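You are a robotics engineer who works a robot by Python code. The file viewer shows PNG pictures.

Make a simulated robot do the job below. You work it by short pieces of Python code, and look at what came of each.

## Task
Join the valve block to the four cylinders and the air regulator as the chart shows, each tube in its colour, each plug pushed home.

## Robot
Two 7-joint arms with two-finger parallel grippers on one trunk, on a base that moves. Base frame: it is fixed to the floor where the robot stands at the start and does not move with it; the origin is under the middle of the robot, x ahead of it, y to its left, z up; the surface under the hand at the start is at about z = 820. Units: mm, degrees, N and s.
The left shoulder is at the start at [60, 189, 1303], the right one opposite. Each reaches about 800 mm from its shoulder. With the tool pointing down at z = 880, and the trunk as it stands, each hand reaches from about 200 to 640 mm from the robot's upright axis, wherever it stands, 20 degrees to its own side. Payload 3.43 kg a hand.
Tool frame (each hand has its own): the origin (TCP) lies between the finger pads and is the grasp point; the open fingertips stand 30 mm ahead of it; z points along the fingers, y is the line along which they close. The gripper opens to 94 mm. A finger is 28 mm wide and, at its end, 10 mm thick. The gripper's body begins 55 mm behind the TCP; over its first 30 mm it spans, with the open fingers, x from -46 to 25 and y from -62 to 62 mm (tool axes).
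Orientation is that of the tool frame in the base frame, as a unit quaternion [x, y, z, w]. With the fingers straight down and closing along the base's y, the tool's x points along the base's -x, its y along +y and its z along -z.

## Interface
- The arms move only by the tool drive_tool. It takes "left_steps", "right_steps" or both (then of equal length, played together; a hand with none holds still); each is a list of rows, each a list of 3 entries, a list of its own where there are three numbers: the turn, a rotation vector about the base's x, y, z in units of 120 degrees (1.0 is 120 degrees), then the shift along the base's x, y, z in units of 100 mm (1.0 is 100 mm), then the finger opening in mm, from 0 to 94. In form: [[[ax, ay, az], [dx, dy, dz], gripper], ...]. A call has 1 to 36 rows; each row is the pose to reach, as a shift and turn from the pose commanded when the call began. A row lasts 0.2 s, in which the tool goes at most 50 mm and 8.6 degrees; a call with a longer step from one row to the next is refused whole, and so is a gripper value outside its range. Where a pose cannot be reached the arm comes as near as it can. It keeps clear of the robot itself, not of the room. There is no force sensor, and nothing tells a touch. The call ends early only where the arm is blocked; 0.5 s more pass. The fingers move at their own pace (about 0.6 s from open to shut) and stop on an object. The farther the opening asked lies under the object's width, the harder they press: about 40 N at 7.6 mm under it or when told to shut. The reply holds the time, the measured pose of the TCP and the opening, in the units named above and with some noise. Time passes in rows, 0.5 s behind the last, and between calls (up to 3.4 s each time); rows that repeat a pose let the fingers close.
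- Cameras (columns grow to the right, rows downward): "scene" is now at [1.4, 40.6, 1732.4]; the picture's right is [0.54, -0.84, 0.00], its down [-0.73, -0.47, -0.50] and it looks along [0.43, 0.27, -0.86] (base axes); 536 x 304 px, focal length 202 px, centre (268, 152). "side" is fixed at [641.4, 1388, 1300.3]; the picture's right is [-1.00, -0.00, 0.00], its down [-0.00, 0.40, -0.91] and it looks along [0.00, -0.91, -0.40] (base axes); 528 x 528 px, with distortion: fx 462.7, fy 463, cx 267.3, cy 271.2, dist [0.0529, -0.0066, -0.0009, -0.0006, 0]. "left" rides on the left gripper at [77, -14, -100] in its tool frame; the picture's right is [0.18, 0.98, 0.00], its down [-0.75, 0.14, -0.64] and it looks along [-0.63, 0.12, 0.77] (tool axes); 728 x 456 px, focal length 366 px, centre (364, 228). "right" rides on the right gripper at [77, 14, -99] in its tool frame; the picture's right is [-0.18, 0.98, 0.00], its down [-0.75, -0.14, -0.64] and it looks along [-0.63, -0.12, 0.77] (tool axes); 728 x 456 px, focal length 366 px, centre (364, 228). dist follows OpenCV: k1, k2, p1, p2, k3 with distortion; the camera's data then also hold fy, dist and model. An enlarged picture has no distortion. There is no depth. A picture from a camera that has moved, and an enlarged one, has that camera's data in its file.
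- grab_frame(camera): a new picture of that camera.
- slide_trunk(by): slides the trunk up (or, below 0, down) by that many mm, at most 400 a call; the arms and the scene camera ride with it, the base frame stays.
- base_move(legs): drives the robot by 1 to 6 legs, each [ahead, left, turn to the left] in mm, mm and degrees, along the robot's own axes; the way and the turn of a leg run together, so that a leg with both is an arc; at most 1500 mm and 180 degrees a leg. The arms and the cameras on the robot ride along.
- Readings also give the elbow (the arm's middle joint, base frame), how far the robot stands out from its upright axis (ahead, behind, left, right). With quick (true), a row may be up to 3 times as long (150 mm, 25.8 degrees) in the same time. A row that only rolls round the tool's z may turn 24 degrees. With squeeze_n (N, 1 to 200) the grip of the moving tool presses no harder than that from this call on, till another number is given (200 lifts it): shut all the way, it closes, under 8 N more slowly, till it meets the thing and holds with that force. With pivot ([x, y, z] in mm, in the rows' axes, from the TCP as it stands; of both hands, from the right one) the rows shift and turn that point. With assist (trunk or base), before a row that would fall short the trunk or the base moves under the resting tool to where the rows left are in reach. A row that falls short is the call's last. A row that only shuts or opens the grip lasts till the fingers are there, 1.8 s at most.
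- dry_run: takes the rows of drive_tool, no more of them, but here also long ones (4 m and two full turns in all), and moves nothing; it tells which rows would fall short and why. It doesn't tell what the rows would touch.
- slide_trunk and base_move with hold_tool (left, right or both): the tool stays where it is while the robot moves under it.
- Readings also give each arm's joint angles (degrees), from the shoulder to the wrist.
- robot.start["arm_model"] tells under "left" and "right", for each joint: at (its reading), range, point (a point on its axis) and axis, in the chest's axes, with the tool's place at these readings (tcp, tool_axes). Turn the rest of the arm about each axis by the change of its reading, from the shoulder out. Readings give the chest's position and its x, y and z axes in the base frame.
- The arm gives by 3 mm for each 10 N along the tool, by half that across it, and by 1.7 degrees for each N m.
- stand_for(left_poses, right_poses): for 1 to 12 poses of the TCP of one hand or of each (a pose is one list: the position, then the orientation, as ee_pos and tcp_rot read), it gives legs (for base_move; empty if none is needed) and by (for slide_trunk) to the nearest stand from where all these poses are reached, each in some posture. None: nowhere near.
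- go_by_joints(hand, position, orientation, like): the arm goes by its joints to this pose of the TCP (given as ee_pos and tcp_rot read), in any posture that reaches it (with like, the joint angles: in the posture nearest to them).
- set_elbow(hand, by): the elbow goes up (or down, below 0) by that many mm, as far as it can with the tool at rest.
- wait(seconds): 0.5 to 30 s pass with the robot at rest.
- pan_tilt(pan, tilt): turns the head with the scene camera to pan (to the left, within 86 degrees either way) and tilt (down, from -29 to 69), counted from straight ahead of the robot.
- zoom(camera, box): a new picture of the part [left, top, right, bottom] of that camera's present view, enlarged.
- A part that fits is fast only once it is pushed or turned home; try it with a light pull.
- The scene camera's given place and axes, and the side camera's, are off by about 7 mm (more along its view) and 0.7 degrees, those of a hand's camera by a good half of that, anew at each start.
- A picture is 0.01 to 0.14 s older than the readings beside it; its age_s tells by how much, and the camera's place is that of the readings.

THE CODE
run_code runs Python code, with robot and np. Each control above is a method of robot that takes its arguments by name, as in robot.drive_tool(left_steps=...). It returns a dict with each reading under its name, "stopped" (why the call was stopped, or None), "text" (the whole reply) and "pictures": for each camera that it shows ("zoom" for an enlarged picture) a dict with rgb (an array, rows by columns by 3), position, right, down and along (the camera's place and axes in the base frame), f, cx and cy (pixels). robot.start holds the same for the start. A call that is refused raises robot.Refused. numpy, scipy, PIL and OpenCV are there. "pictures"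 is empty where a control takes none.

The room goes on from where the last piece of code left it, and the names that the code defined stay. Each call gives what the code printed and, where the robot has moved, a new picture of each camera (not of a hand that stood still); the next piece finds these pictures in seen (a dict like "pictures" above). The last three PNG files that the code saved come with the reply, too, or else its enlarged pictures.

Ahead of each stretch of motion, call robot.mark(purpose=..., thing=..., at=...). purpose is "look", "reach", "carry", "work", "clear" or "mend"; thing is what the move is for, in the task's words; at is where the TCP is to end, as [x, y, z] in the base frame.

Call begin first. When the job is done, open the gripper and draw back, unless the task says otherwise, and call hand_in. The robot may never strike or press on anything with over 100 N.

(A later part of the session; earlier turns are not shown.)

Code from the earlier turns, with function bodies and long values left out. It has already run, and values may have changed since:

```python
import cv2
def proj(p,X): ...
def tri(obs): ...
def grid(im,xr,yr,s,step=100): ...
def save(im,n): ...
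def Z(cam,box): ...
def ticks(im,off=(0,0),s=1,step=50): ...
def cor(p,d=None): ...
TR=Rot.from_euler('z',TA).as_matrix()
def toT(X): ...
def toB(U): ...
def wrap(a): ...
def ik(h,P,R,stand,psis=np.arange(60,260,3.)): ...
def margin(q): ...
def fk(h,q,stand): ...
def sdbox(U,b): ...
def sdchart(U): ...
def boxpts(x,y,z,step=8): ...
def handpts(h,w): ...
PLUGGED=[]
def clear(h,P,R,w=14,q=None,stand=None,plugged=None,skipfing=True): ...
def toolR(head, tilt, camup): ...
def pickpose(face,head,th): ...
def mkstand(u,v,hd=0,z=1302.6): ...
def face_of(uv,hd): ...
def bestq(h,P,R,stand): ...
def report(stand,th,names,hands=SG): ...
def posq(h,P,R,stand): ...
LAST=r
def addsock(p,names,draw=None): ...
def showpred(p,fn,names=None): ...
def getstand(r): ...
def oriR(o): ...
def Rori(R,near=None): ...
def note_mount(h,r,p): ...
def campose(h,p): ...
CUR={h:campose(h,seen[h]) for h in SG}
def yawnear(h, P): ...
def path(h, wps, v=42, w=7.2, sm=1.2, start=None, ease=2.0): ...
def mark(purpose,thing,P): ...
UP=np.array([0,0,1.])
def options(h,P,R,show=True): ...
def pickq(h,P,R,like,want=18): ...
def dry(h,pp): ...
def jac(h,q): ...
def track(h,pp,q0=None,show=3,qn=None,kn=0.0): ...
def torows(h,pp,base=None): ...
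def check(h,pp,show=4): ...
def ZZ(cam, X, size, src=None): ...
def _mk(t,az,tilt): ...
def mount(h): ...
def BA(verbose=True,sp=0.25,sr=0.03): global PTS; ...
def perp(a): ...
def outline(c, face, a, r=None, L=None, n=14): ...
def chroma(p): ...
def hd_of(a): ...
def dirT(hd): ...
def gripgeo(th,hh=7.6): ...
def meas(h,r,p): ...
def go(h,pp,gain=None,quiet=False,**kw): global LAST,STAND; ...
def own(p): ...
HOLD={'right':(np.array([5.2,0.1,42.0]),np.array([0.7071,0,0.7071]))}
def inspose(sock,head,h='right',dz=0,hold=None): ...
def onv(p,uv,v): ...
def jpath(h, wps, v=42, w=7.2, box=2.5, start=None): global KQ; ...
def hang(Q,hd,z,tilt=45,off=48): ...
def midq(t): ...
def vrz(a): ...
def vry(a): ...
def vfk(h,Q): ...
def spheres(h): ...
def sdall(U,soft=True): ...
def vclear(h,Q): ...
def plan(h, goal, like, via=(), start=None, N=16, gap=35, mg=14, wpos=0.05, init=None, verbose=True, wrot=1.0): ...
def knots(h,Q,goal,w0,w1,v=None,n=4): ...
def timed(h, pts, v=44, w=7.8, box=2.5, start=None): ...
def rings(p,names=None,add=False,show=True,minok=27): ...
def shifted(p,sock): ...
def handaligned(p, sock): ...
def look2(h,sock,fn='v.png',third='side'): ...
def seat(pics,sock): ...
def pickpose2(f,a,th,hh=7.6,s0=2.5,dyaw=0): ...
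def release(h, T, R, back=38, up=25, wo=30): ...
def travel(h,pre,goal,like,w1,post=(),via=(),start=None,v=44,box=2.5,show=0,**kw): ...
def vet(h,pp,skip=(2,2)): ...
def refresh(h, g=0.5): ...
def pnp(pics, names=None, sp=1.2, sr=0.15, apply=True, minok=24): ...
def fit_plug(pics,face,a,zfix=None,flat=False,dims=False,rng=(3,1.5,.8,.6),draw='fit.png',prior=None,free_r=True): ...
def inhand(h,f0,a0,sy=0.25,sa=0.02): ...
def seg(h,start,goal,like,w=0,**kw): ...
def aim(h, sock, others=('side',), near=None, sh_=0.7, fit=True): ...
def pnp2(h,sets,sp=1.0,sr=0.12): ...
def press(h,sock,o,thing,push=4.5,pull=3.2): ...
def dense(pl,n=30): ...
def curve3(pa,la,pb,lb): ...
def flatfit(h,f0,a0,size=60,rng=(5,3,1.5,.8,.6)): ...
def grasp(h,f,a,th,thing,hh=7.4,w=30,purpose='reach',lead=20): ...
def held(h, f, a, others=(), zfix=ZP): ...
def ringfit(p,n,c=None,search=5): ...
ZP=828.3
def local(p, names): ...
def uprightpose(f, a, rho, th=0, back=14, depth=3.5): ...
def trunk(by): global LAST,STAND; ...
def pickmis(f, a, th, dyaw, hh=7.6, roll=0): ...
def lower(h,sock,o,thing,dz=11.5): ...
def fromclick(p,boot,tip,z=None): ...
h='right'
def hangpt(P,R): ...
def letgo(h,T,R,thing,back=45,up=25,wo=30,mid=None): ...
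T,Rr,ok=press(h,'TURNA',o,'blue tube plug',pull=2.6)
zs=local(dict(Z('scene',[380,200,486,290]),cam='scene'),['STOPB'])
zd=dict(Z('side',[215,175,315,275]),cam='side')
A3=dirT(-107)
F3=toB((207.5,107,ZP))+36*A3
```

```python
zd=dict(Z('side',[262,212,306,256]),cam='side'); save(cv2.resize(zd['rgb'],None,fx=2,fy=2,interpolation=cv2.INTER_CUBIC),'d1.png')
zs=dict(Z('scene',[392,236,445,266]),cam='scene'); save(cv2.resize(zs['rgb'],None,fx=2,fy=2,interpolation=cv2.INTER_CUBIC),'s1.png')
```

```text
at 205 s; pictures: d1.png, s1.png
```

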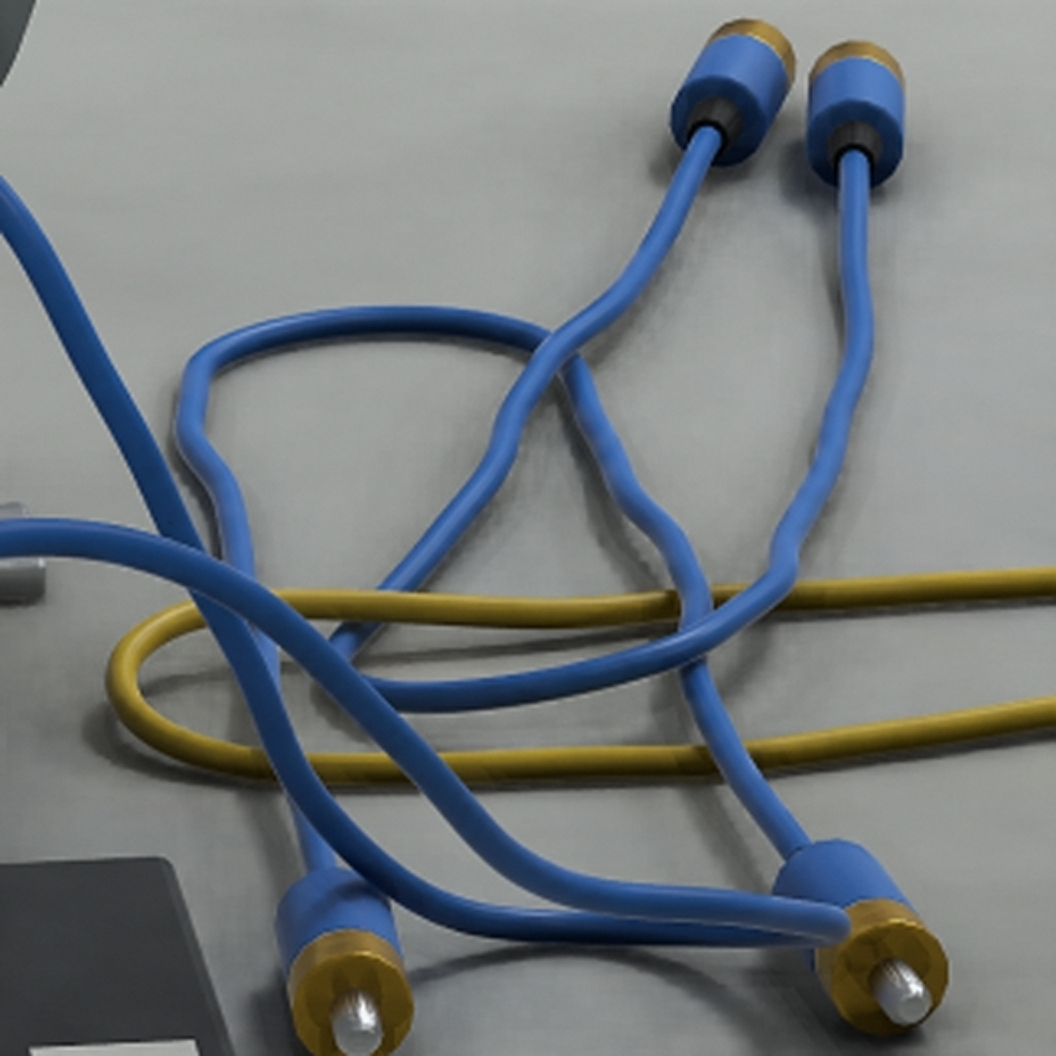

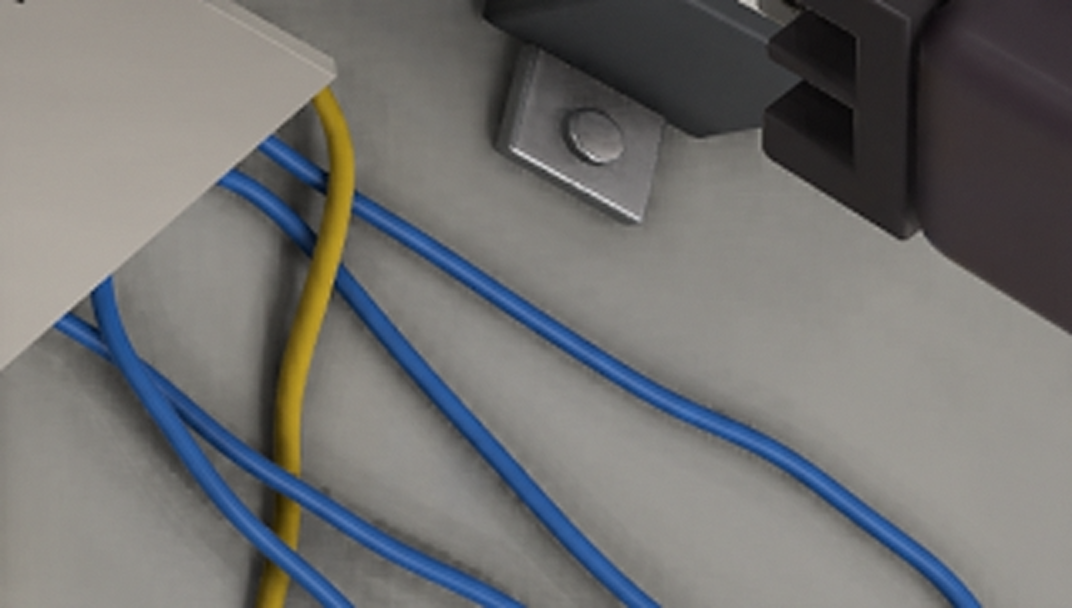

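```python
A3=dirT(-100); F3=toB((191,121,ZP))+36*A3; TH=44
Pp,Rp,hold=pickpose2(F3,A3,TH,8.1); hov=(Pp-14*A3+32*UP,Rp); options(h,*hov)
pp=travel(h,[],(hov[0]+25*UP,Rp),[42,40,65,65,-102,41,-12],24,post=[(hov[0],Rp,24,22)],via=[toB((310,250,985))],N=14,gap=50,show=1)
if vet(h,pp):
    mark('reach','blue tube plug for 3A',hov[0]); r=go(h,pp,gain=0.8)
```

```text
(1, -1, 1) [  43.   40.   57.   85. -124.   45.    2.] psi 182 m 10 (72, 'table')
   (1, -1, -1) [  43.   28.   78.   68. -117.   41.   -8.] psi 174 m 14 (72, 'table')
   (-1, 1, 1) [ 43.  24.  87.  59.  68. -39. 167.] psi 170 m 5 (72, 'table')
   (-1, 1, -1) [  43.   72.   -1.  123.   48.  -53. -165.] psi 194 m 7 (72, 'table')
plan cost 172 end q [  43.   31.   63.   84. -121.   43.   -2.] margin 12.0 clear 44.0
[[ 348.  328.  946.   46.   65.    1.  105. -114.  -54.   10.]
 [ 333.  290.  956.   48.   53.    8.  107. -117.  -42.    9.]
 [ 317.  261.  963.   47.   43.   16.  107. -118.  -29.    7.]
 [ 297.  234.  959.   46.   36.   24.  106. -119.  -16.    5.]
 [ 273.  206.  947.   45.   32.   33.  104. -120.   -2.    3.]
 [ 247.  179.  931.   44.   30.   43.   99. -120.   13.    1.]
 [ 221.  153.  917.   43.   30.   53.   92. -120.   28.   -1.]
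 [ 193.  133.  909.   43.   31.   63.   84. -121.   43.   -2.]]
rows 17 end q [  43.   27.   81.   65. -115.   41.   -9.] margin 14.0 clear 45.0 row 14 sphere 0
DRY: every row is in reach
t 209.1 at [192.1 133.1 882. ] err [-1.2  0.6 -2.3] [-0.07, 0.31, -0.19] grip 24.3 q [  42.   30.   75.   70. -117.   42.   -6.] chest z 1235.1 []
at 209 s; pictures: scene, right, side
```

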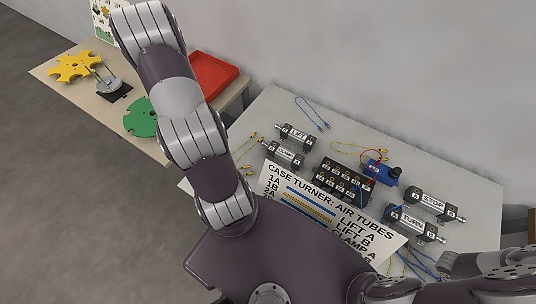

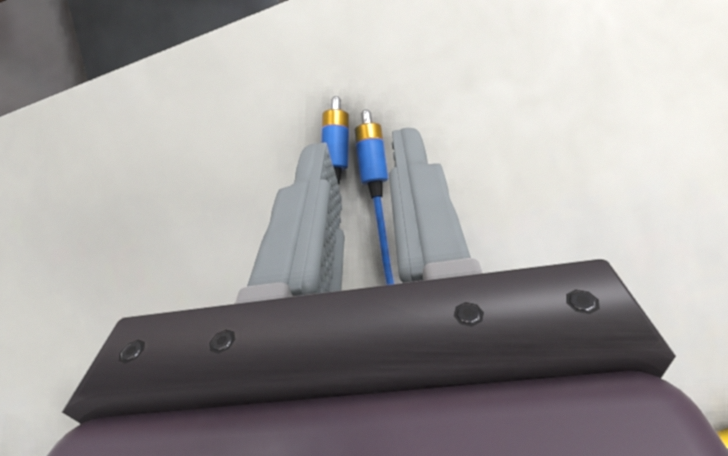

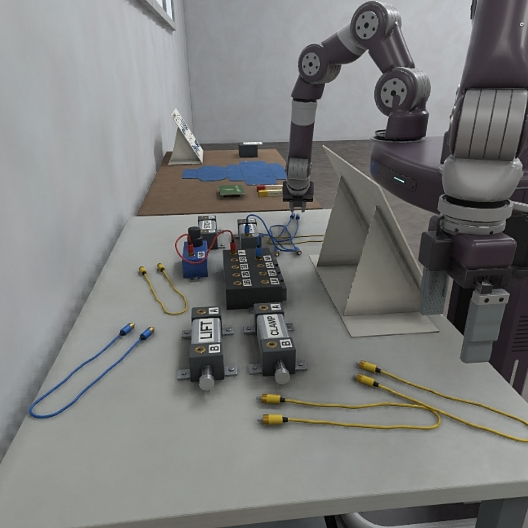

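```python
p=own(dict(refresh(h),cam=h))
fn,an=fromclick(p,(336,184),(336,96)); ft,at=fromclick(p,(376,196),(365,110))
fn,an=flatfit(h,fn,an,rng=(2,1.2,.8,.6)); import shutil; shutil.copy('fit.png','fit0.png')
ft,at=flatfit(h,ft,at,rng=(2,1.2,.8,.6))
lat=np.cross(UP,at); lat*=np.sign((fn-ft)@lat)
for s in (0,28,36,50): x=fn-s*an-ft; print('neighbour',s,'behind',round(-x@at,1),'lateral',round(x@lat,1))
zd=dict(Z('side',[276,196,320,240]),cam='side'); save(zd['rgb'],'d1.png')
```

```text
settled [-0.7 -0.7 -0.7]
click length 45.7 [206.4 107.4 828.3] -107.4
click length 44.4 [189.1 119.7 828.3] -100.6
plug [195.9  72.8 828.3] -108.3 [np.float64(-0.2)] (31, 0.67)
plug [182.4  85.  828.3] -100.4 [np.float64(-0.09)] (38, 0.28)
neighbour 0 behind -9.6 lateral 15.4
neighbour 28 behind 18.1 lateral 19.3
neighbour 36 behind 26.0 lateral 20.4
neighbour 50 behind 39.9 lateral 22.3
at 209 s; pictures: fit0.png, fit.png, d1.png
```

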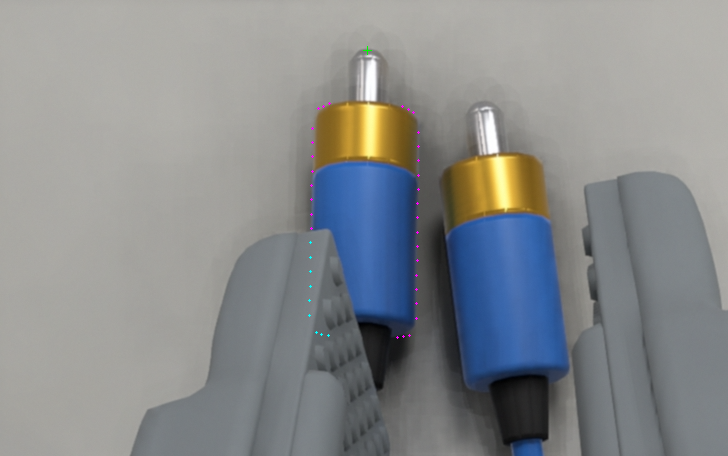

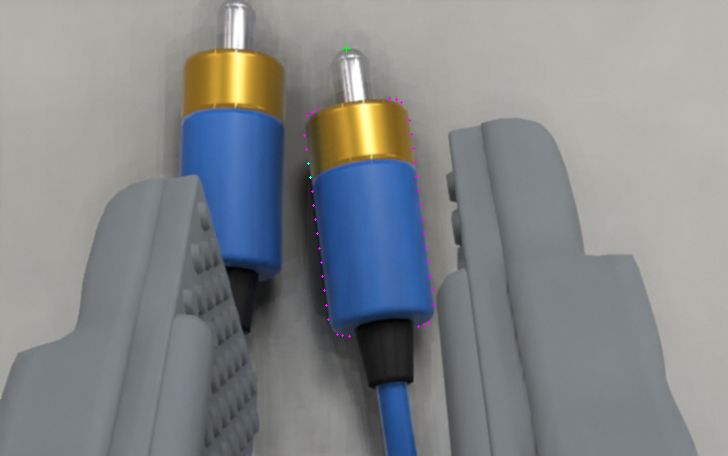

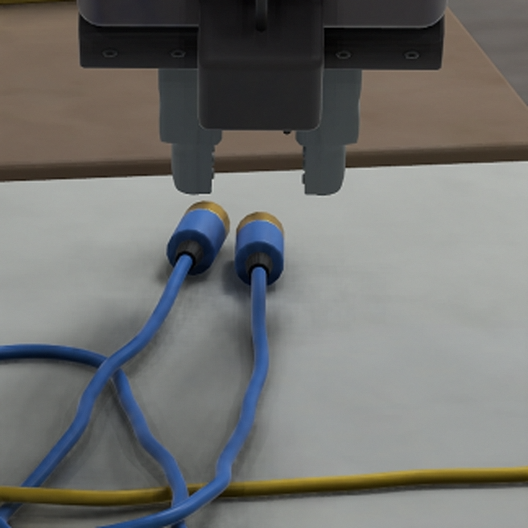

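```python
Pp,Rp,hold=pickpose2(ft,at,TH,8.0); off=-4*lat
pp=[(Pp+off-16*at+20*UP,Rp,24),(Pp+off-16*at+8*UP,Rp,24),(Pp+off-15*at+1.5*UP,Rp,24),(Pp+off-9*at+0.8*UP,Rp,24),(Pp+off-3*at+0.6*UP,Rp,24),(Pp+off*0.8,Rp,24),(Pp+off*0.5,Rp,0)]
if 'every row' in dry(h,pp)['text']:
    mark('reach','blue tube plug for 3A',pp[-1][0]); r=go(h,pp,gain=0.4); HOLD[h]=hold
    P,R=CUR[h]; print('C0 z',(P+R@[-14.5,0,30])[2].round(1))
```

```text
DRY: every row is in reach
t 210.9 at [187.2 118.3 852.1] err [ 1.7 -0.9  0.4] [0.18, -0.01, 0.17] grip 12.7 q [  45.   38.   74.   63. -121.   41.   -6.] chest z 1235.1 []
C0 z 820.5
at 211 s; pictures: scene, right, side
```

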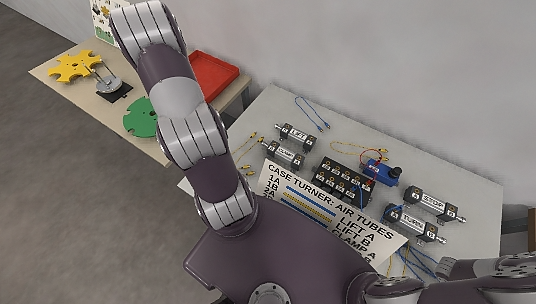

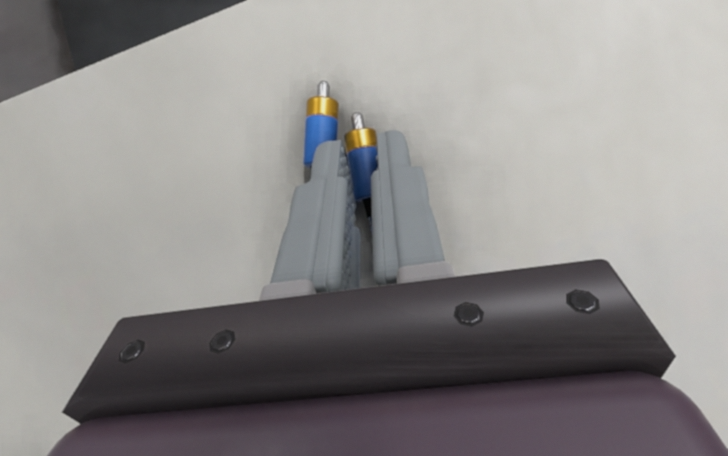

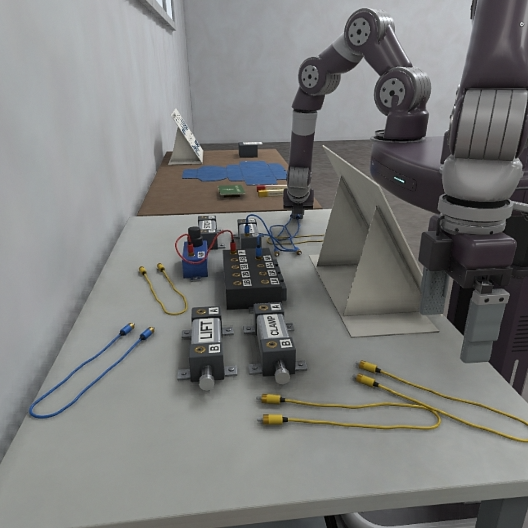

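```python
held(h,ft,at)
P,R=CUR[h]
pre=[(P+12*UP-2*at,R,0,22),(P+45*UP-10*at,R,0,35)]
q=track(h,[x[:3] for x in pre],show=0)[-1]
for U,o in [((425,300,1385),[38,-17,-120]),((400,280,1385),[38,-20,-120]),((400,320,1385),[42,-17,-120]),((380,300,1385),[44,-22,-120])]:
    print(U,hangpt(toB(U),oriR(o)).round()); options(h,toB(U),oriR(o))
```

```text
in tool [8.97, -0.55, 42.82] [0.721, -0.019, 0.693] planned [7.86, 0.0, 40.47] [np.float64(-0.25)] (25, 1.33)
(425, 300, 1385) [ 440.  355. 1373.]
   (1, -1, -1) [ 20.  -1.   4.  98.  -4.  39. -78.] psi 100 m 16 (295, 'wall')
(400, 280, 1385) [ 416.  334. 1373.]
   (1, -1, -1) [ 24. -10.  13.  96.  -5.  37. -81.] psi 100 m 8 (320, 'wall')
(400, 320, 1385) [ 413.  374. 1374.]
   (1, -1, -1) [ 19. -11.   8. 105.  -4.  33. -76.] psi 102 m 7 (317, 'chart')
(380, 300, 1385) [ 394.  353. 1374.]
   (1, -1, -1) [ 22. -14.   8. 110.  -8.  27. -76.] psi 104 m 4 (310, 'chart')
at 211 s; pictures: fit.png
```

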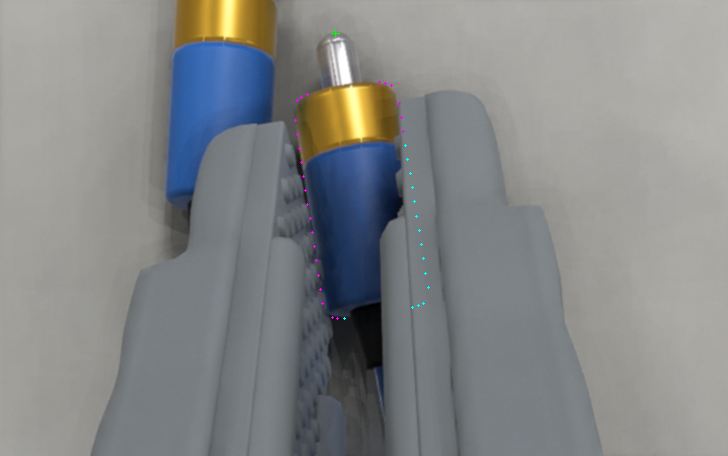

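```python
g1=(toB((410,270,1385)),oriR([38,-20,-125]))
p1,st1=seg(h,(pre[-1][0],R,0,q),g1,[25,-3,8,96,-5,37,-80],via=[toB((240,220,1000)),toB((330,290,1200))],wpos=0.12,N=18)
pp=timed(h,pre+p1,v=36,box=5)
check(h,pp,show=3)
if vet(h,pp):
    mark('carry','blue tube for 3A, drawn out of the pile',pp[-1][0]); r=go(h,pp,gain=0.8)
```

```text
plan cost 158 end q [ 25.  -3.   5.  98.  -4.  36. -77.] margin 14.0 clear 65.0
0 [187. 119. 855.] [  -8.  -43. -100.] [  45.   37.   75.   63. -120.   41.   -6.] ('body', (43, 'table'))
3 [196. 137. 895.] [  -8.  -42. -101.] [  42.   27.   74.   73. -114.   40.   -8.] ('body', (85, 'table'))
6 [227. 189. 971.] [  -9.  -38. -105.] [ 31.  13.  65.  90. -93.  37. -16.] ('arm', (89, 'chart'))
9 [ 266.  237. 1055.] [  -5.  -33. -111.] [ 23.   4.  49. 104. -69.  35. -29.] ('body', (113, 'chart'))
12 [ 308.  268. 1146.] [   3.  -29. -116.] [ 19.  -2.  33. 110. -48.  37. -44.] ('body', (140, 'chart'))
15 [ 351.  281. 1240.] [  15.  -24. -120.] [ 19.  -6.  22. 107. -29.  39. -58.] ('body', (208, 'chart'))
18 [ 390.  275. 1333.] [  29.  -21. -124.] [ 23.  -7.  14. 100. -13.  38. -71.] ('body', (294, 'chart'))
21 [ 409.  270. 1381.] [  37.  -20. -125.] [ 25.  -6.  11.  95.  -4.  37. -77.] ('fing', (316, 'wall'))
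22 [ 410.  270. 1385.] [  38.  -20. -125.] [ 25.  -6.  11.  95.  -4.  37. -78.] ('fing', (314, 'wall'))
rows 23 min margin 11 worst (43, 0, ('body', (43, 'table')))
rows 23 end q [ 25.  -6.  11.  95.  -4.  37. -78.] margin 11.0 clear 24.0 row 2 sphere 0
DRY: every row is in reach
t 216.7 at [ 409.1  271.1 1385. ] err [-1.2  1.4  0. ] [0.08, -0.14, 0.02] grip 12.6 q [ 25.  -6.  10.  97.  -4.  36. -77.] chest z 1239.5 []
at 217 s; pictures: scene, right, side
```

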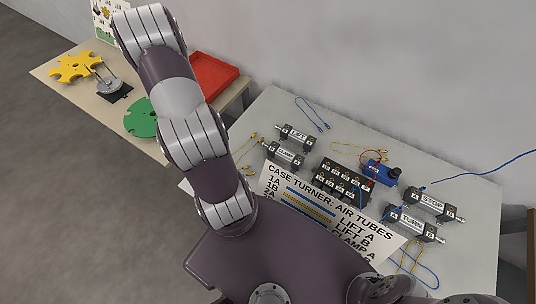

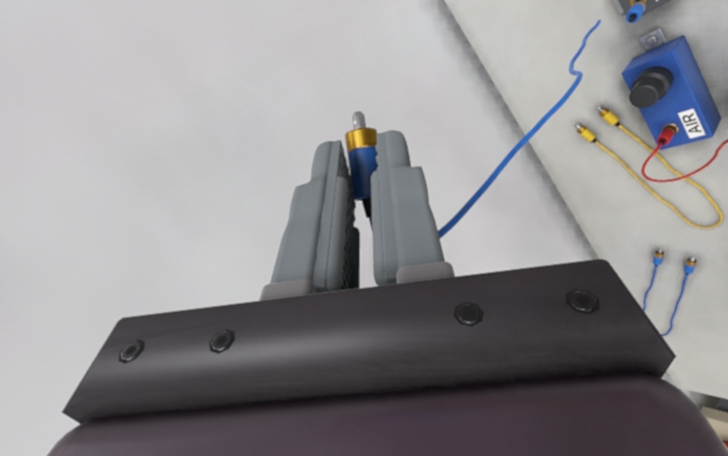

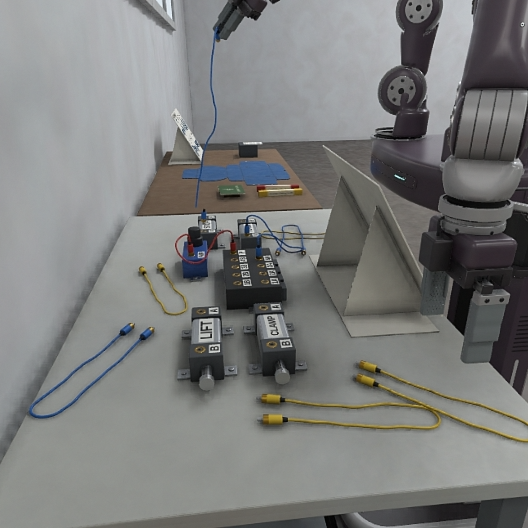

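```python
zs=local(dict(Z('scene',[350,170,510,290]),cam='scene'),['STOPB','TURNB']); save(ticks(cv2.resize(zs['rgb'],None,fx=2,fy=2,interpolation=cv2.INTER_CUBIC),s=2),'s1.png')
zd=dict(Z('side',[190,160,340,310]),cam='side'); save(ticks(cv2.resize(zd['rgb'],None,fx=2,fy=2,interpolation=cv2.INTER_CUBIC),s=2),'d1.png')
def orthoT(p,z,ur,vr,s=2.0):
    us=np.arange(ur[1],ur[0],-1/s); vs=np.arange(vr[1],vr[0],-1/s); V,U=np.meshgrid(vs,us)
    X=toB(np.stack([U,V,np.full_like(U,z)],-1).reshape(-1,3)).reshape(U.shape+(3,)); c=cor(p); uv=proj(c,X).astype(np.float32)
    im=cv2.remap(np.ascontiguousarray(p['rgb']),uv[...,0],uv[...,1],cv2.INTER_CUBIC); im[((X-c['position'])@c['along'])<=0]=0
    return grid(im,ur,vr,s,50)
save(orthoT(zs,824,(60,560),(0,600),1.6),'o1.png')
```

```text
at 222 s; pictures: s1.png, d1.png, o1.png
```

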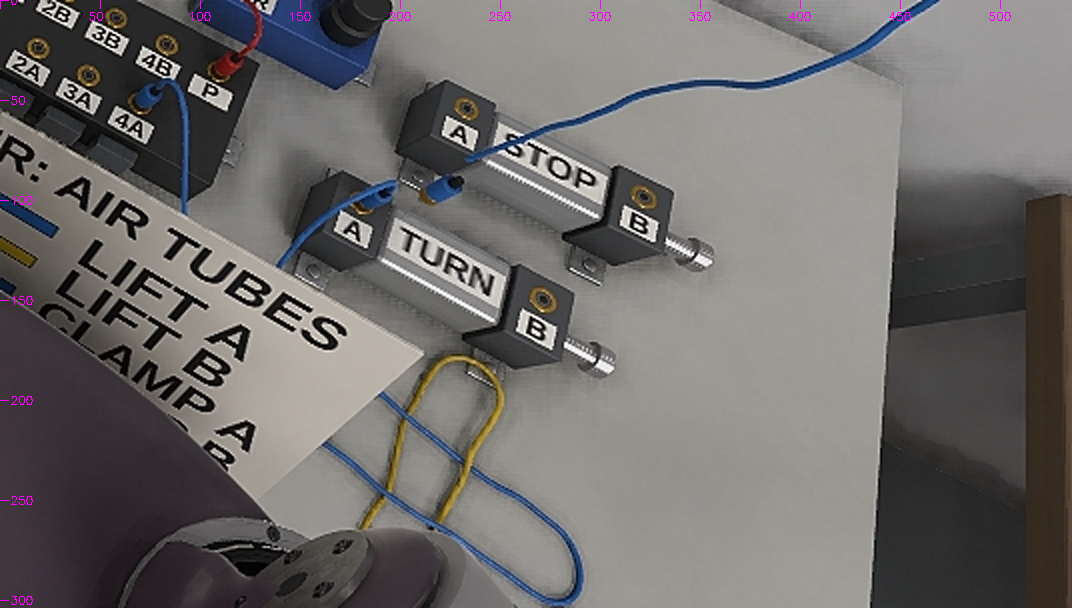

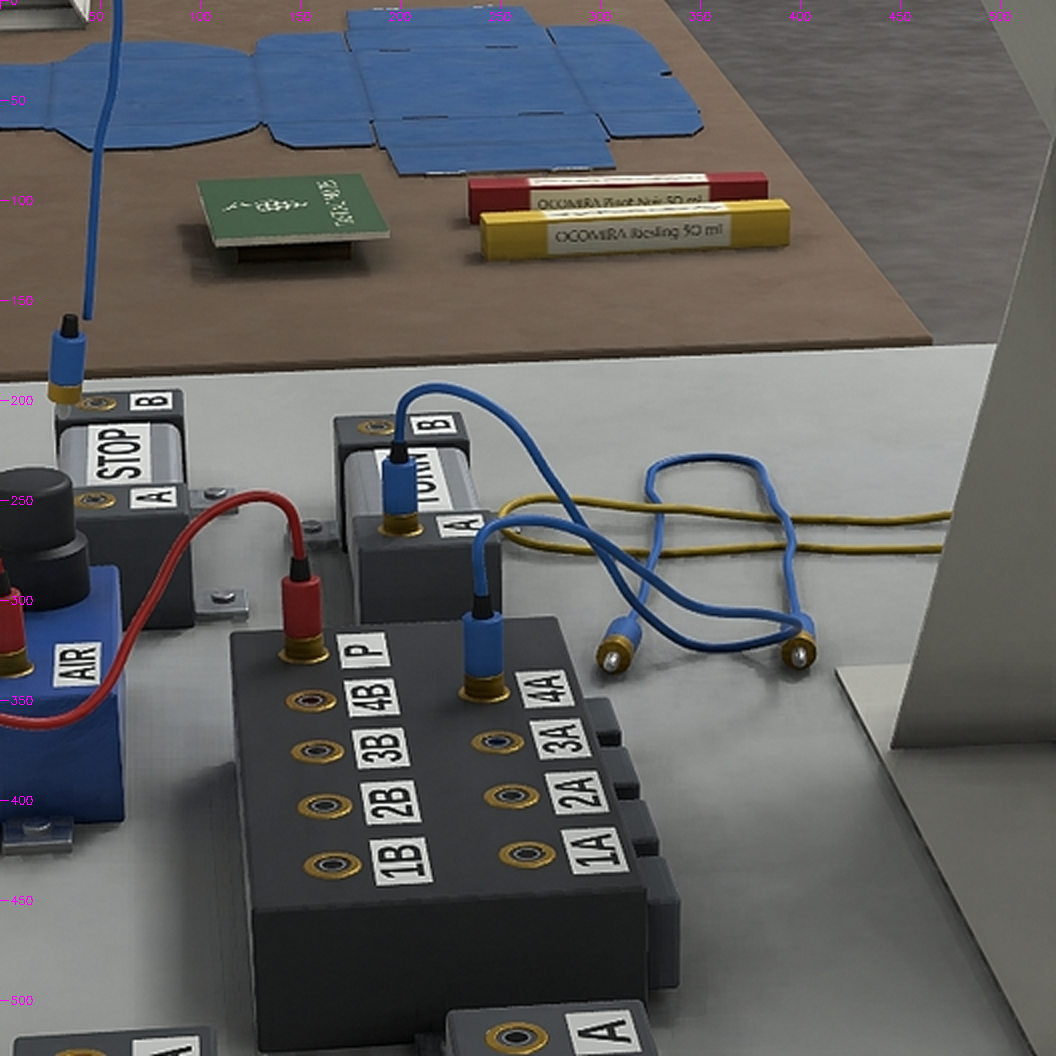

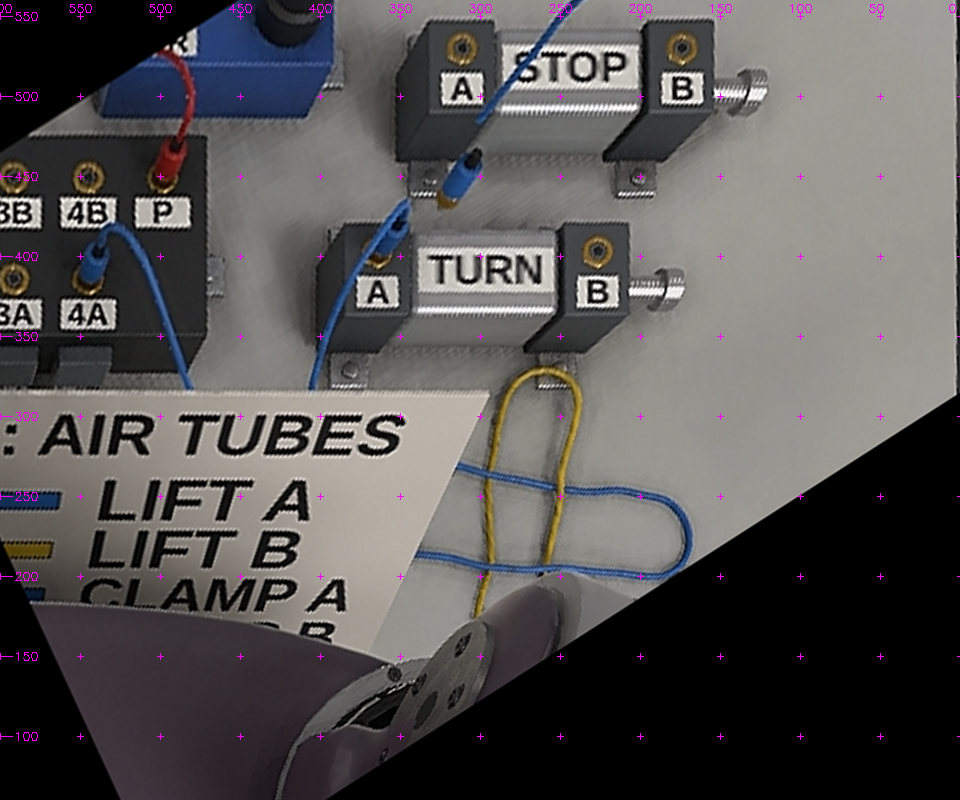

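```python
def swing(n=24,row=135,x0=150,x1=330):
    out=[]
    for i in range(n):
        r=robot.grab_frame(camera='side'); im=r['pictures']['side']['rgb'].astype(float); s=(im[row-1:row+2,x0:x1,2]-im[row-1:row+2,x0:x1,0]).mean(0); k=s.argmax()
        out.append((r.get('time_s'),x0+k))
    return out
s=swing(30); print(s)
```

```text
[(None, np.int64(230)), (None, np.int64(219)), (None, np.int64(217)), (None, np.int64(228)), (None, np.int64(234)), (None, np.int64(227)), (None, np.int64(217)), (None, np.int64(220)), (None, np.int64(230)), (None, np.int64(232)), (None, np.int64(223)), (None, np.int64(218)), (None, np.int64(224)), (None, np.int64(231)), (None, np.int64(229)), (None, np.int64(221)), (None, np.int64(219)), (None, np.int64(227)), (None, np.int64(231)), (None, np.int64(227)), (None, np.int64(220)), (None, np.int64(221)), (None, np.int64(228)), (None, np.int64(231)), (None, np.int64(225)), (None, np.int64(219)), (None, np.int64(223)), (None, np.int64(230)), (None, np.int64(229)), (None, np.int64(223))]
at 234 s; pictures: none, as the robot has not moved
```

```python
P,R=CUR[h]; q=np.array(LAST['right_joint angles'])
gi=inspose('3A',-78,dz=22); gpre=(gi[0]+28*UP-8*(TR@[0,1,0]),gi[1]); options(h,*gi)
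g2=(toB((335,125,1375)),oriR([28,-32,100]))
p2,st2=seg(h,(P,R,0,q),g2,[46,3,8,98,-5,32,45],N=10,via=[toB((385,200,1390))],wpos=0.2)
ppA=timed(h,p2,v=30,box=7.1)
check(h,ppA,show=3); print([hangpt(x[0],x[1]).round().tolist() for x in ppA[::2]])
gA=(toB((333,120,1280)),oriR([25,-32,100]))
pA,stA=seg(h,st2,gA,st2[3],N=3)
pB,stB=seg(h,stA,gpre,[-42,60,10,100,130,-48,-17],via=[toB((338,265,1232)),toB((346,400,1160)),toB((353,530,1055))],wpos=0.25)
ppB=timed(h,pA+pB+[(gi[0],gi[1],0,15)],v=38,box=4,start=st2)
L=toB((298,105,821)); print([round(np.linalg.norm(x[0]-L)) for x in ppB])
check(h,ppA+ppB,show=0); print(vet(h,ppA+ppB))
```

```text
(-1, 1, -1) [-44.  65.  12.  81. 135. -60. -22.] psi 158 m 29 (28, 'block')
plan cost 299 end q [45.  0.  8. 94. -5. 35. 38.] margin 13.0 clear 113.0
0 [ 409.  270. 1385.] [  38.  -20. -126.] [ 25.  -5.  10.  97.  -4.  36. -77.] ('fing', (315, 'wall'))
3 [ 406.  260. 1386.] [  38.  -21. -134.] [ 26.  -5.  10.  97.  -4.  36. -70.] ('fing', (318, 'wall'))
6 [ 399.  238. 1387.] [  37.  -23. -153.] [ 29.  -5.  10.  96.  -4.  35. -54.] ('fing', (328, 'wall'))
9 [ 388.  211. 1388.] [  36.  -26. -177.] [ 33.  -4.  10.  95.  -4.  35. -33.] ('cam', (340, 'chart'))
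12 [ 375.  186. 1387.] [ 34. -28. 159.] [ 36.  -3.  10.  94.  -4.  35. -13.] ('cam', (330, 'chart'))
15 [ 359.  161. 1382.] [ 32. -30. 135.] [40. -3. 10. 94. -5. 35.  8.] ('cam', (331, 'chart'))
18 [ 345.  139. 1378.] [ 30. -31. 114.] [43. -2. 11. 93. -5. 35. 26.] ('cam', (341, 'chart'))
21 [ 337.  127. 1376.] [ 28. -32. 102.] [45. -1. 11. 92. -5. 35. 36.] ('cam', (345, 'chart'))
23 [ 335.  125. 1375.] [ 28. -32. 100.] [45. -1. 11. 92. -5. 36. 38.] ('cam', (347, 'chart'))
rows 24 min margin 13 worst (315, 0, ('fing', (315, 'wall')))
[[428.0, 324.0, 1374.0], [430.0, 317.0, 1375.0], [432.0, 304.0, 1377.0], [433.0, 284.0, 1380.0], [433.0, 260.0, 1384.0], [430.0, 235.0, 1385.0], [426.0, 208.0, 1385.0], [426.0, 168.0, 1383.0], [353.0, 92.0, 1379.0], [327.0, 84.0, 1376.0], [315.0, 77.0, 1373.0], [309.0, 74.0, 1372.0]]
plan cost 13 end q [ 45.  -1.  21.  99. -14.  21.  46.] margin 17.0 clear 163.0
plan cost 356 end q [-43.  61.  10.  87. 134. -60. -22.] margin 13.0 clear 30.0
[551, 537, 514, 489, 465, 450, 443, 440, 438, 438, 439, 442, 447, 453, 461, 470, 482, 497, 511, 521, 529, 531, 531, 531, 531]
rows 49 min margin 0 worst (28, 48, ('fing', (28, 'block')))
rows 49 end q [-44.  76. -10.  94. 134. -59. -20.] margin 0.0 clear 18.0 row 44 sphere 0
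DRY: every row is in reach
True
at 238 s; pictures: scene, side
```

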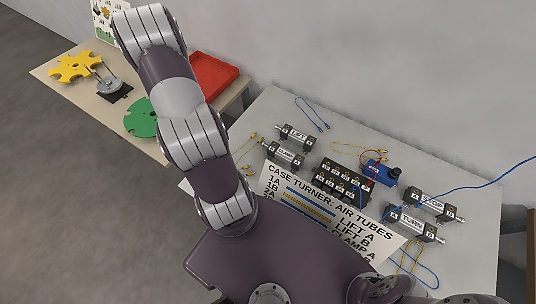

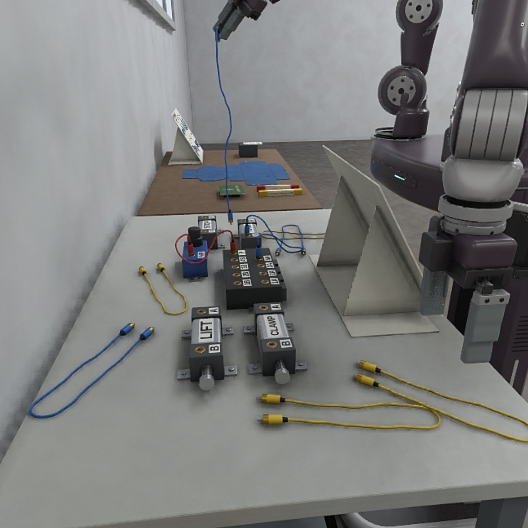

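```python
mark('carry','blue tube to 3A',ppA[-1][0]); r=go(h,ppA,gain=0.8)
zs=local(dict(Z('scene',[370,190,536,304]),cam='scene'),['STOPB','TURNB']); zd=dict(Z('side',[220,140,340,260]),cam='side')
save(np.concatenate([ticks(zs['rgb']),ticks(zd['rgb'])[100:404]],1),'s1.png'); print(swing(8))
```

```text
t 243.5 at [ 335.6  124.9 1374.5] err [ 0.7 -0.1 -0.7] [-0.01, 0.01, 0.08] grip 12.6 q [45. -1. 11. 92. -4. 36. 37.] chest z 1239.5 []
[(None, np.int64(240)), (None, np.int64(240)), (None, np.int64(240)), (None, np.int64(240)), (None, np.int64(240)), (None, np.int64(240)), (None, np.int64(240)), (None, np.int64(240))]
at 245 s; pictures: scene, right, side, s1.png
```

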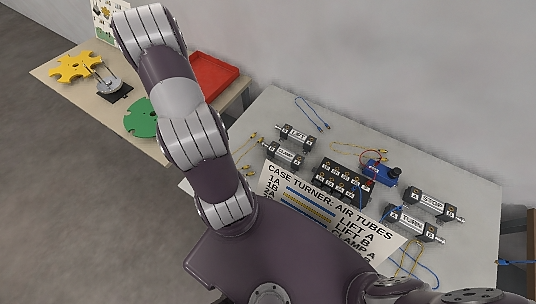

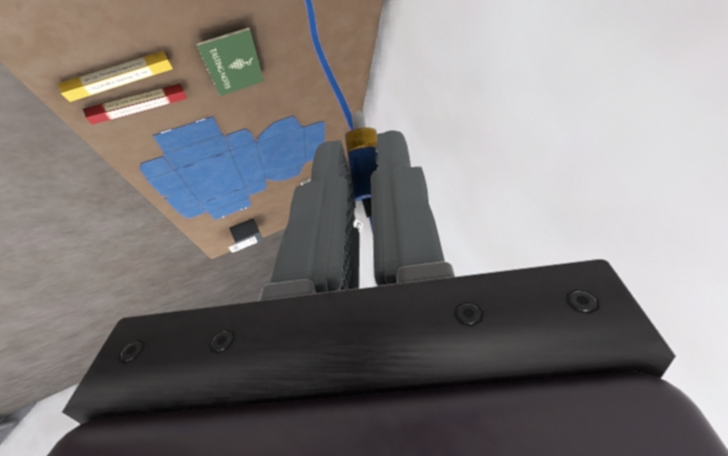

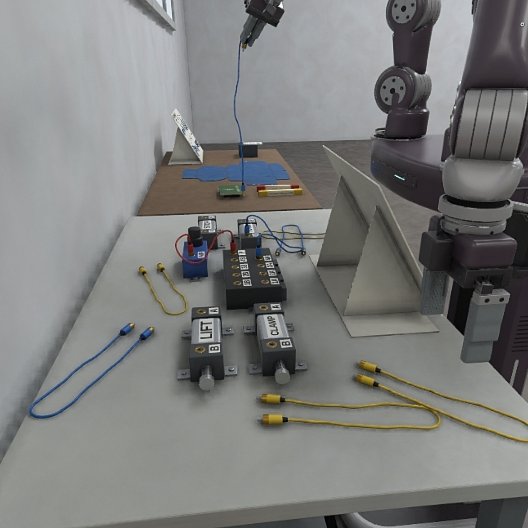

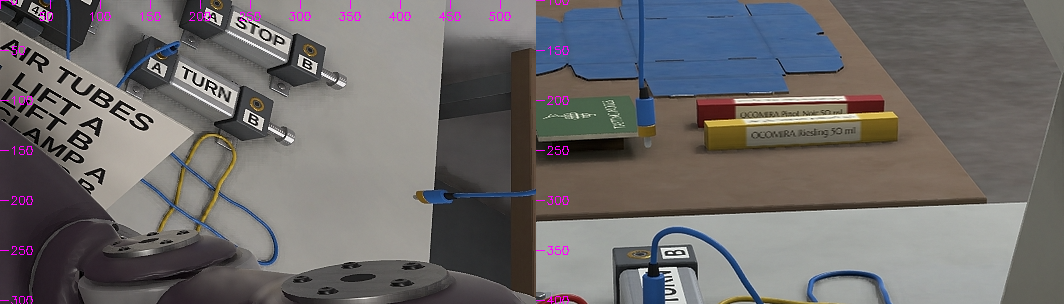

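```python
tip=tri([(cor(zs),(412,197)),(cor(zd),(112,247))]); print(toT(tip[0]),tip[1:])
zd2=dict(Z('side',[210,0,300,90]),cam='side'); save(zd2['rgb'],'d2.png')
```

```text
[355.4  82.3 897.9] ([4.1, 4.1],)
at 245 s; pictures: d2.png
```

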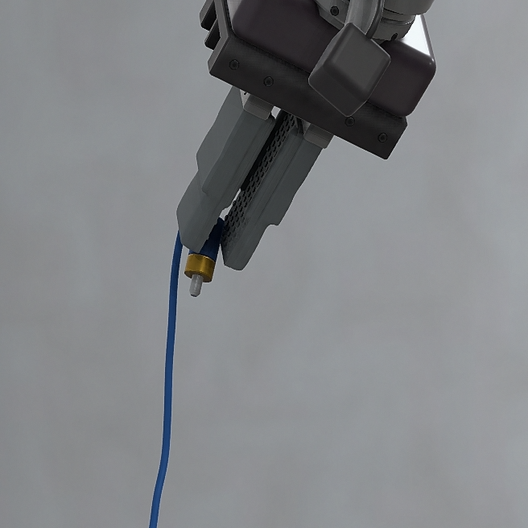

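```python
P,R=CUR[h]; q=np.array(LAST['right_joint angles'])
gA=(toB((282,132,1292)),oriR([24,-34,100]))
pA,stA=seg(h,(P,R,0,q),gA,q,N=3); pA=[x[:3]+(17,) for x in pA]
pB,stB=seg(h,stA,gpre,[-42,60,10,100,130,-48,-17],via=[toB((315,265,1245)),toB((340,400,1175)),toB((352,530,1070))],wpos=0.25)
ppB=timed(h,pA+pB+[(gi[0],gi[1],0,15)],v=42,box=6.5)
L=toB((300,100,821)); print([round(np.linalg.norm(x[0]-L)) for x in ppB])
check(h,ppB,show=3)
if vet(h,ppB):
    mark('carry','blue tube plug to 3A',gi[0]); r=go(h,ppB,gain=0.8)
```

```text
plan cost 22 end q [ 49.  -5.  11. 113. -13.  19.  43.] margin 13.0 clear 147.0
plan cost 379 end q [-43.  60.  11.  86. 135. -60. -22.] margin 13.0 clear 30.0
[554, 550, 545, 536, 526, 514, 500, 487, 475, 465, 456, 450, 448, 448, 450, 455, 461, 469, 479, 490, 501, 512, 521, 528, 533, 536, 536, 536, 536]
0 [ 335.  125. 1373.] [ 28. -32. 100.] [45. -1. 11. 92. -5. 35. 38.] ('cam', (345, 'chart'))
3 [ 325.  125. 1356.] [ 27. -33. 100.] [46. -3. 13. 96. -6. 32. 39.] ('cam', (329, 'chart'))
6 [ 304.  132. 1320.] [ 25. -33. 100.] [ 47.  -6.  17. 103.  -9.  26.  40.] ('cam', (294, 'chart'))
9 [ 300.  182. 1278.] [ 27. -26. 102.] [ 44. -11.  20. 111.  -1.  23.  35.] ('cam', (245, 'chart'))
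12 [ 320.  279. 1231.] [ 30. -13. 105.] [ 34. -15.  24. 120.  15.  20.  29.] ('cam', (186, 'chart'))
15 [ 341.  386. 1172.] [ 30.  -7. 107.] [ 13.  -9.  22. 130.  -7.   5.  68.] ('body', (111, 'chart'))
18 [ 351.  486. 1099.] [ 25. -16. 107.] [-17. -14.  57. 105. -64.  25. 148.] ('body', (81, 'chart'))
21 [ 356.  569. 1017.] [ 17. -33. 105.] [-37.  17.  56.  80. -53.  48. 155.] ('fing', (73, 'p4A'))
24 [358. 613. 954.] [ 11. -43. 103.] [-43.  47.  37.  70. -45.  55. 156.] ('fing', (36, 'p4A'))
27 [357. 622. 930.] [ 10. -45. 102.] [-44.  63.  17.  78. -45.  55. 158.] ('fing', (29, 'p4A'))
28 [357. 622. 929.] [ 10. -45. 102.] [-44.  65.  13.  81. -45.  55. 158.] ('fing', (28, 'block'))
rows 29 min margin 0 worst (28, 28, ('fing', (28, 'block')))
rows 29 end q [-44.  65.  13.  81. -45.  55. 158.] margin 0.0 clear 18.0 row 22 sphere 0
DRY: right hand would fall short: row 25, 26, 27, 28, 29 (row 25: joint 6 at its end (1 is at the shoulder); short by 6.0 mm and 1.0 degrees; another posture of the arm reaches the last pose; with assist the robot looks for a place from which the rows are in reach)
at 245 s; pictures: scene, side
```

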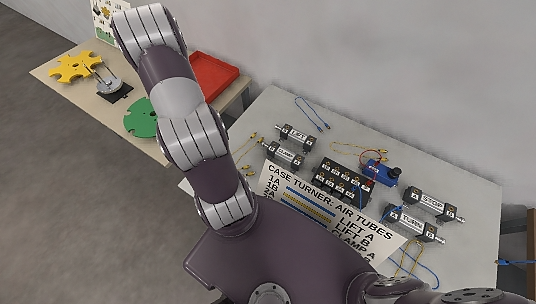

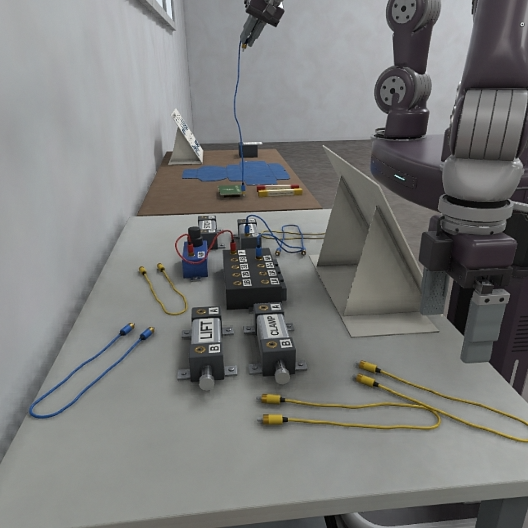

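```python
def blend(A,B,n):
    # B starts at the end of A; its first n rows are laid over A's last n
    Pe,Re,_=A[-1]; out=list(A[:len(A)-n])
    for i,(Pb,Rb,wb) in enumerate(B):
        Pa,Ra,_=A[len(A)-n+i] if i<n else A[-1]
        out.append((Pa+Pb-Pe,Rb@Re.T@Ra,wb))
    return out
A_=timed(h,pA,box=7.1)
pB,stB=seg(h,stA,gpre,[-42,60,10,100,130,-48,-17],via=[toB((325,265,1240)),toB((352,400,1160)),toB((357,530,1055))],wpos=0.25)
B_=timed(h,pB+[(gi[0],gi[1],0,15)],v=40,box=3,start=stA)
ppB=blend(A_,B_,3)
print([round(np.linalg.norm(x[0]-L)) for x in ppB])
check(h,ppB,show=3); okk=vet(h,ppB)
if okk:
    mark('carry','blue tube plug to 3A',gi[0]); r=go(h,ppB,gain=0.8)
```

```text
plan cost 348 end q [-43.  61.  10.  87. 135. -60. -22.] margin 13.0 clear 30.0
[554, 551, 546, 538, 529, 518, 507, 496, 487, 481, 474, 466, 458, 452, 448, 446, 444, 446, 449, 454, 460, 469, 479, 492, 508, 523, 533, 536, 535, 536, 536]
0 [ 335.  125. 1373.] [ 28. -32. 100.] [45. -1. 11. 92. -5. 35. 38.] ('cam', (345, 'chart'))
3 [ 326.  125. 1358.] [ 27. -33. 100.] [46. -3. 13. 95. -6. 32. 39.] ('cam', (331, 'chart'))
6 [ 306.  127. 1327.] [ 26. -33. 100.] [ 47.  -6.  16. 102.  -9.  27.  40.] ('cam', (300, 'chart'))
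9 [ 288.  130. 1301.] [ 24. -34. 100.] [ 48.  -8.  19. 106. -12.  22.  41.] ('cam', (275, 'chart'))
12 [ 300.  182. 1271.] [ 27. -25. 101.] [ 44. -11.  20. 112.   1.  21.  33.] ('cam', (239, 'chart'))
15 [ 330.  283. 1226.] [ 32. -12. 103.] [ 33. -15.  26. 119.  25.  17.  22.] ('cam', (185, 'chart'))
18 [ 352.  380. 1168.] [ 32.  -9. 103.] [ 13.  10.  -8. 147.  34.  -3.  30.] ('body', (115, 'chart'))
21 [ 356.  473. 1100.] [ 25. -18. 104.] [-15.  27.  -9. 143.  87. -23.   0.] ('body', (87, 'chart'))
24 [ 359.  561. 1027.] [ 17. -34. 104.] [-36.  50.  -9. 122. 118. -43. -12.] ('fing', (82, 'p4A'))
27 [358. 616. 953.] [ 10. -44. 102.] [-43.  71. -11.  99. 133. -58. -20.] ('fing', (38, 'p4A'))
30 [357. 622. 929.] [ 10. -45. 102.] [-44.  76. -11.  94. 134. -59. -20.] ('fing', (28, 'block'))
rows 31 min margin 0 worst (28, 30, ('fing', (28, 'block')))
rows 31 end q [-44.  76. -11.  94. 134. -59. -20.] margin 0.0 clear 19.0 row 26 sphere 0
DRY: every row is in reach
t 251.4 at [358.5 622.3 929.5] err [2.1 0.3 0.8] [-0.24, 0.13, -0.06] grip 12.6 q [-44.  71.  -2.  90. 134. -59. -21.] chest z 1236.1 []
at 252 s; pictures: scene, right, side
```

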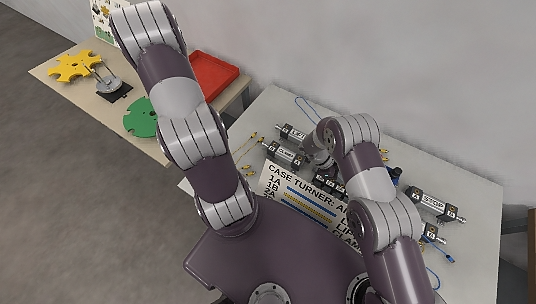

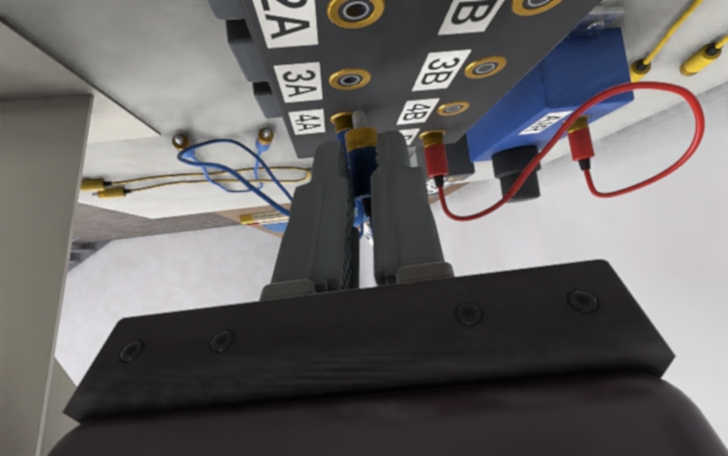

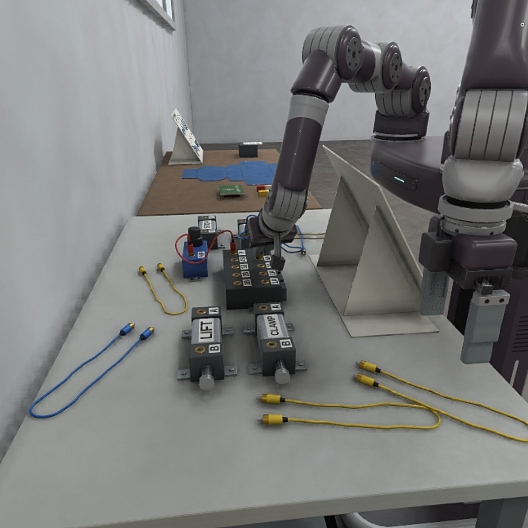

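```python
refresh(h)
o,a,o0=aim(h,'3A',others=())
zs=local(dict(Z('scene',[390,190,496,280]),cam='scene'),['STOPB']); save(ticks(cv2.resize(zs['rgb'],None,fx=2,fy=2,interpolation=cv2.INTER_CUBIC),s=2),'s1.png')
```

```text
settled [-0.3 -0.7  0.2]
pnp ['3A'] shift [-0.15, -0.55, 1.17] turn [-0.02, 0.0, -0.0] res 0.2 scales [np.float64(1.018)]
pnp [('3A', 1.018), ('4B', 1.027), ('3B', 1.038), ('2A', 0.998)] shift [-0.2, -0.31, 1.3] turn [-0.03, -0.01, -0.01] res 0.4
prior [1.38, -0.21, 24.04] axis [-0.002, -0.004, -1.0]
fit   [1.05, -0.28, 24.22] axis [-0.006, 0.003, -1.0] [np.float64(-0.04)] (16, 2.12) in tool [8.85, -0.88, 42.7] [0.726, -0.003, 0.687]
at 255 s; pictures: fit.png, s1.png
```

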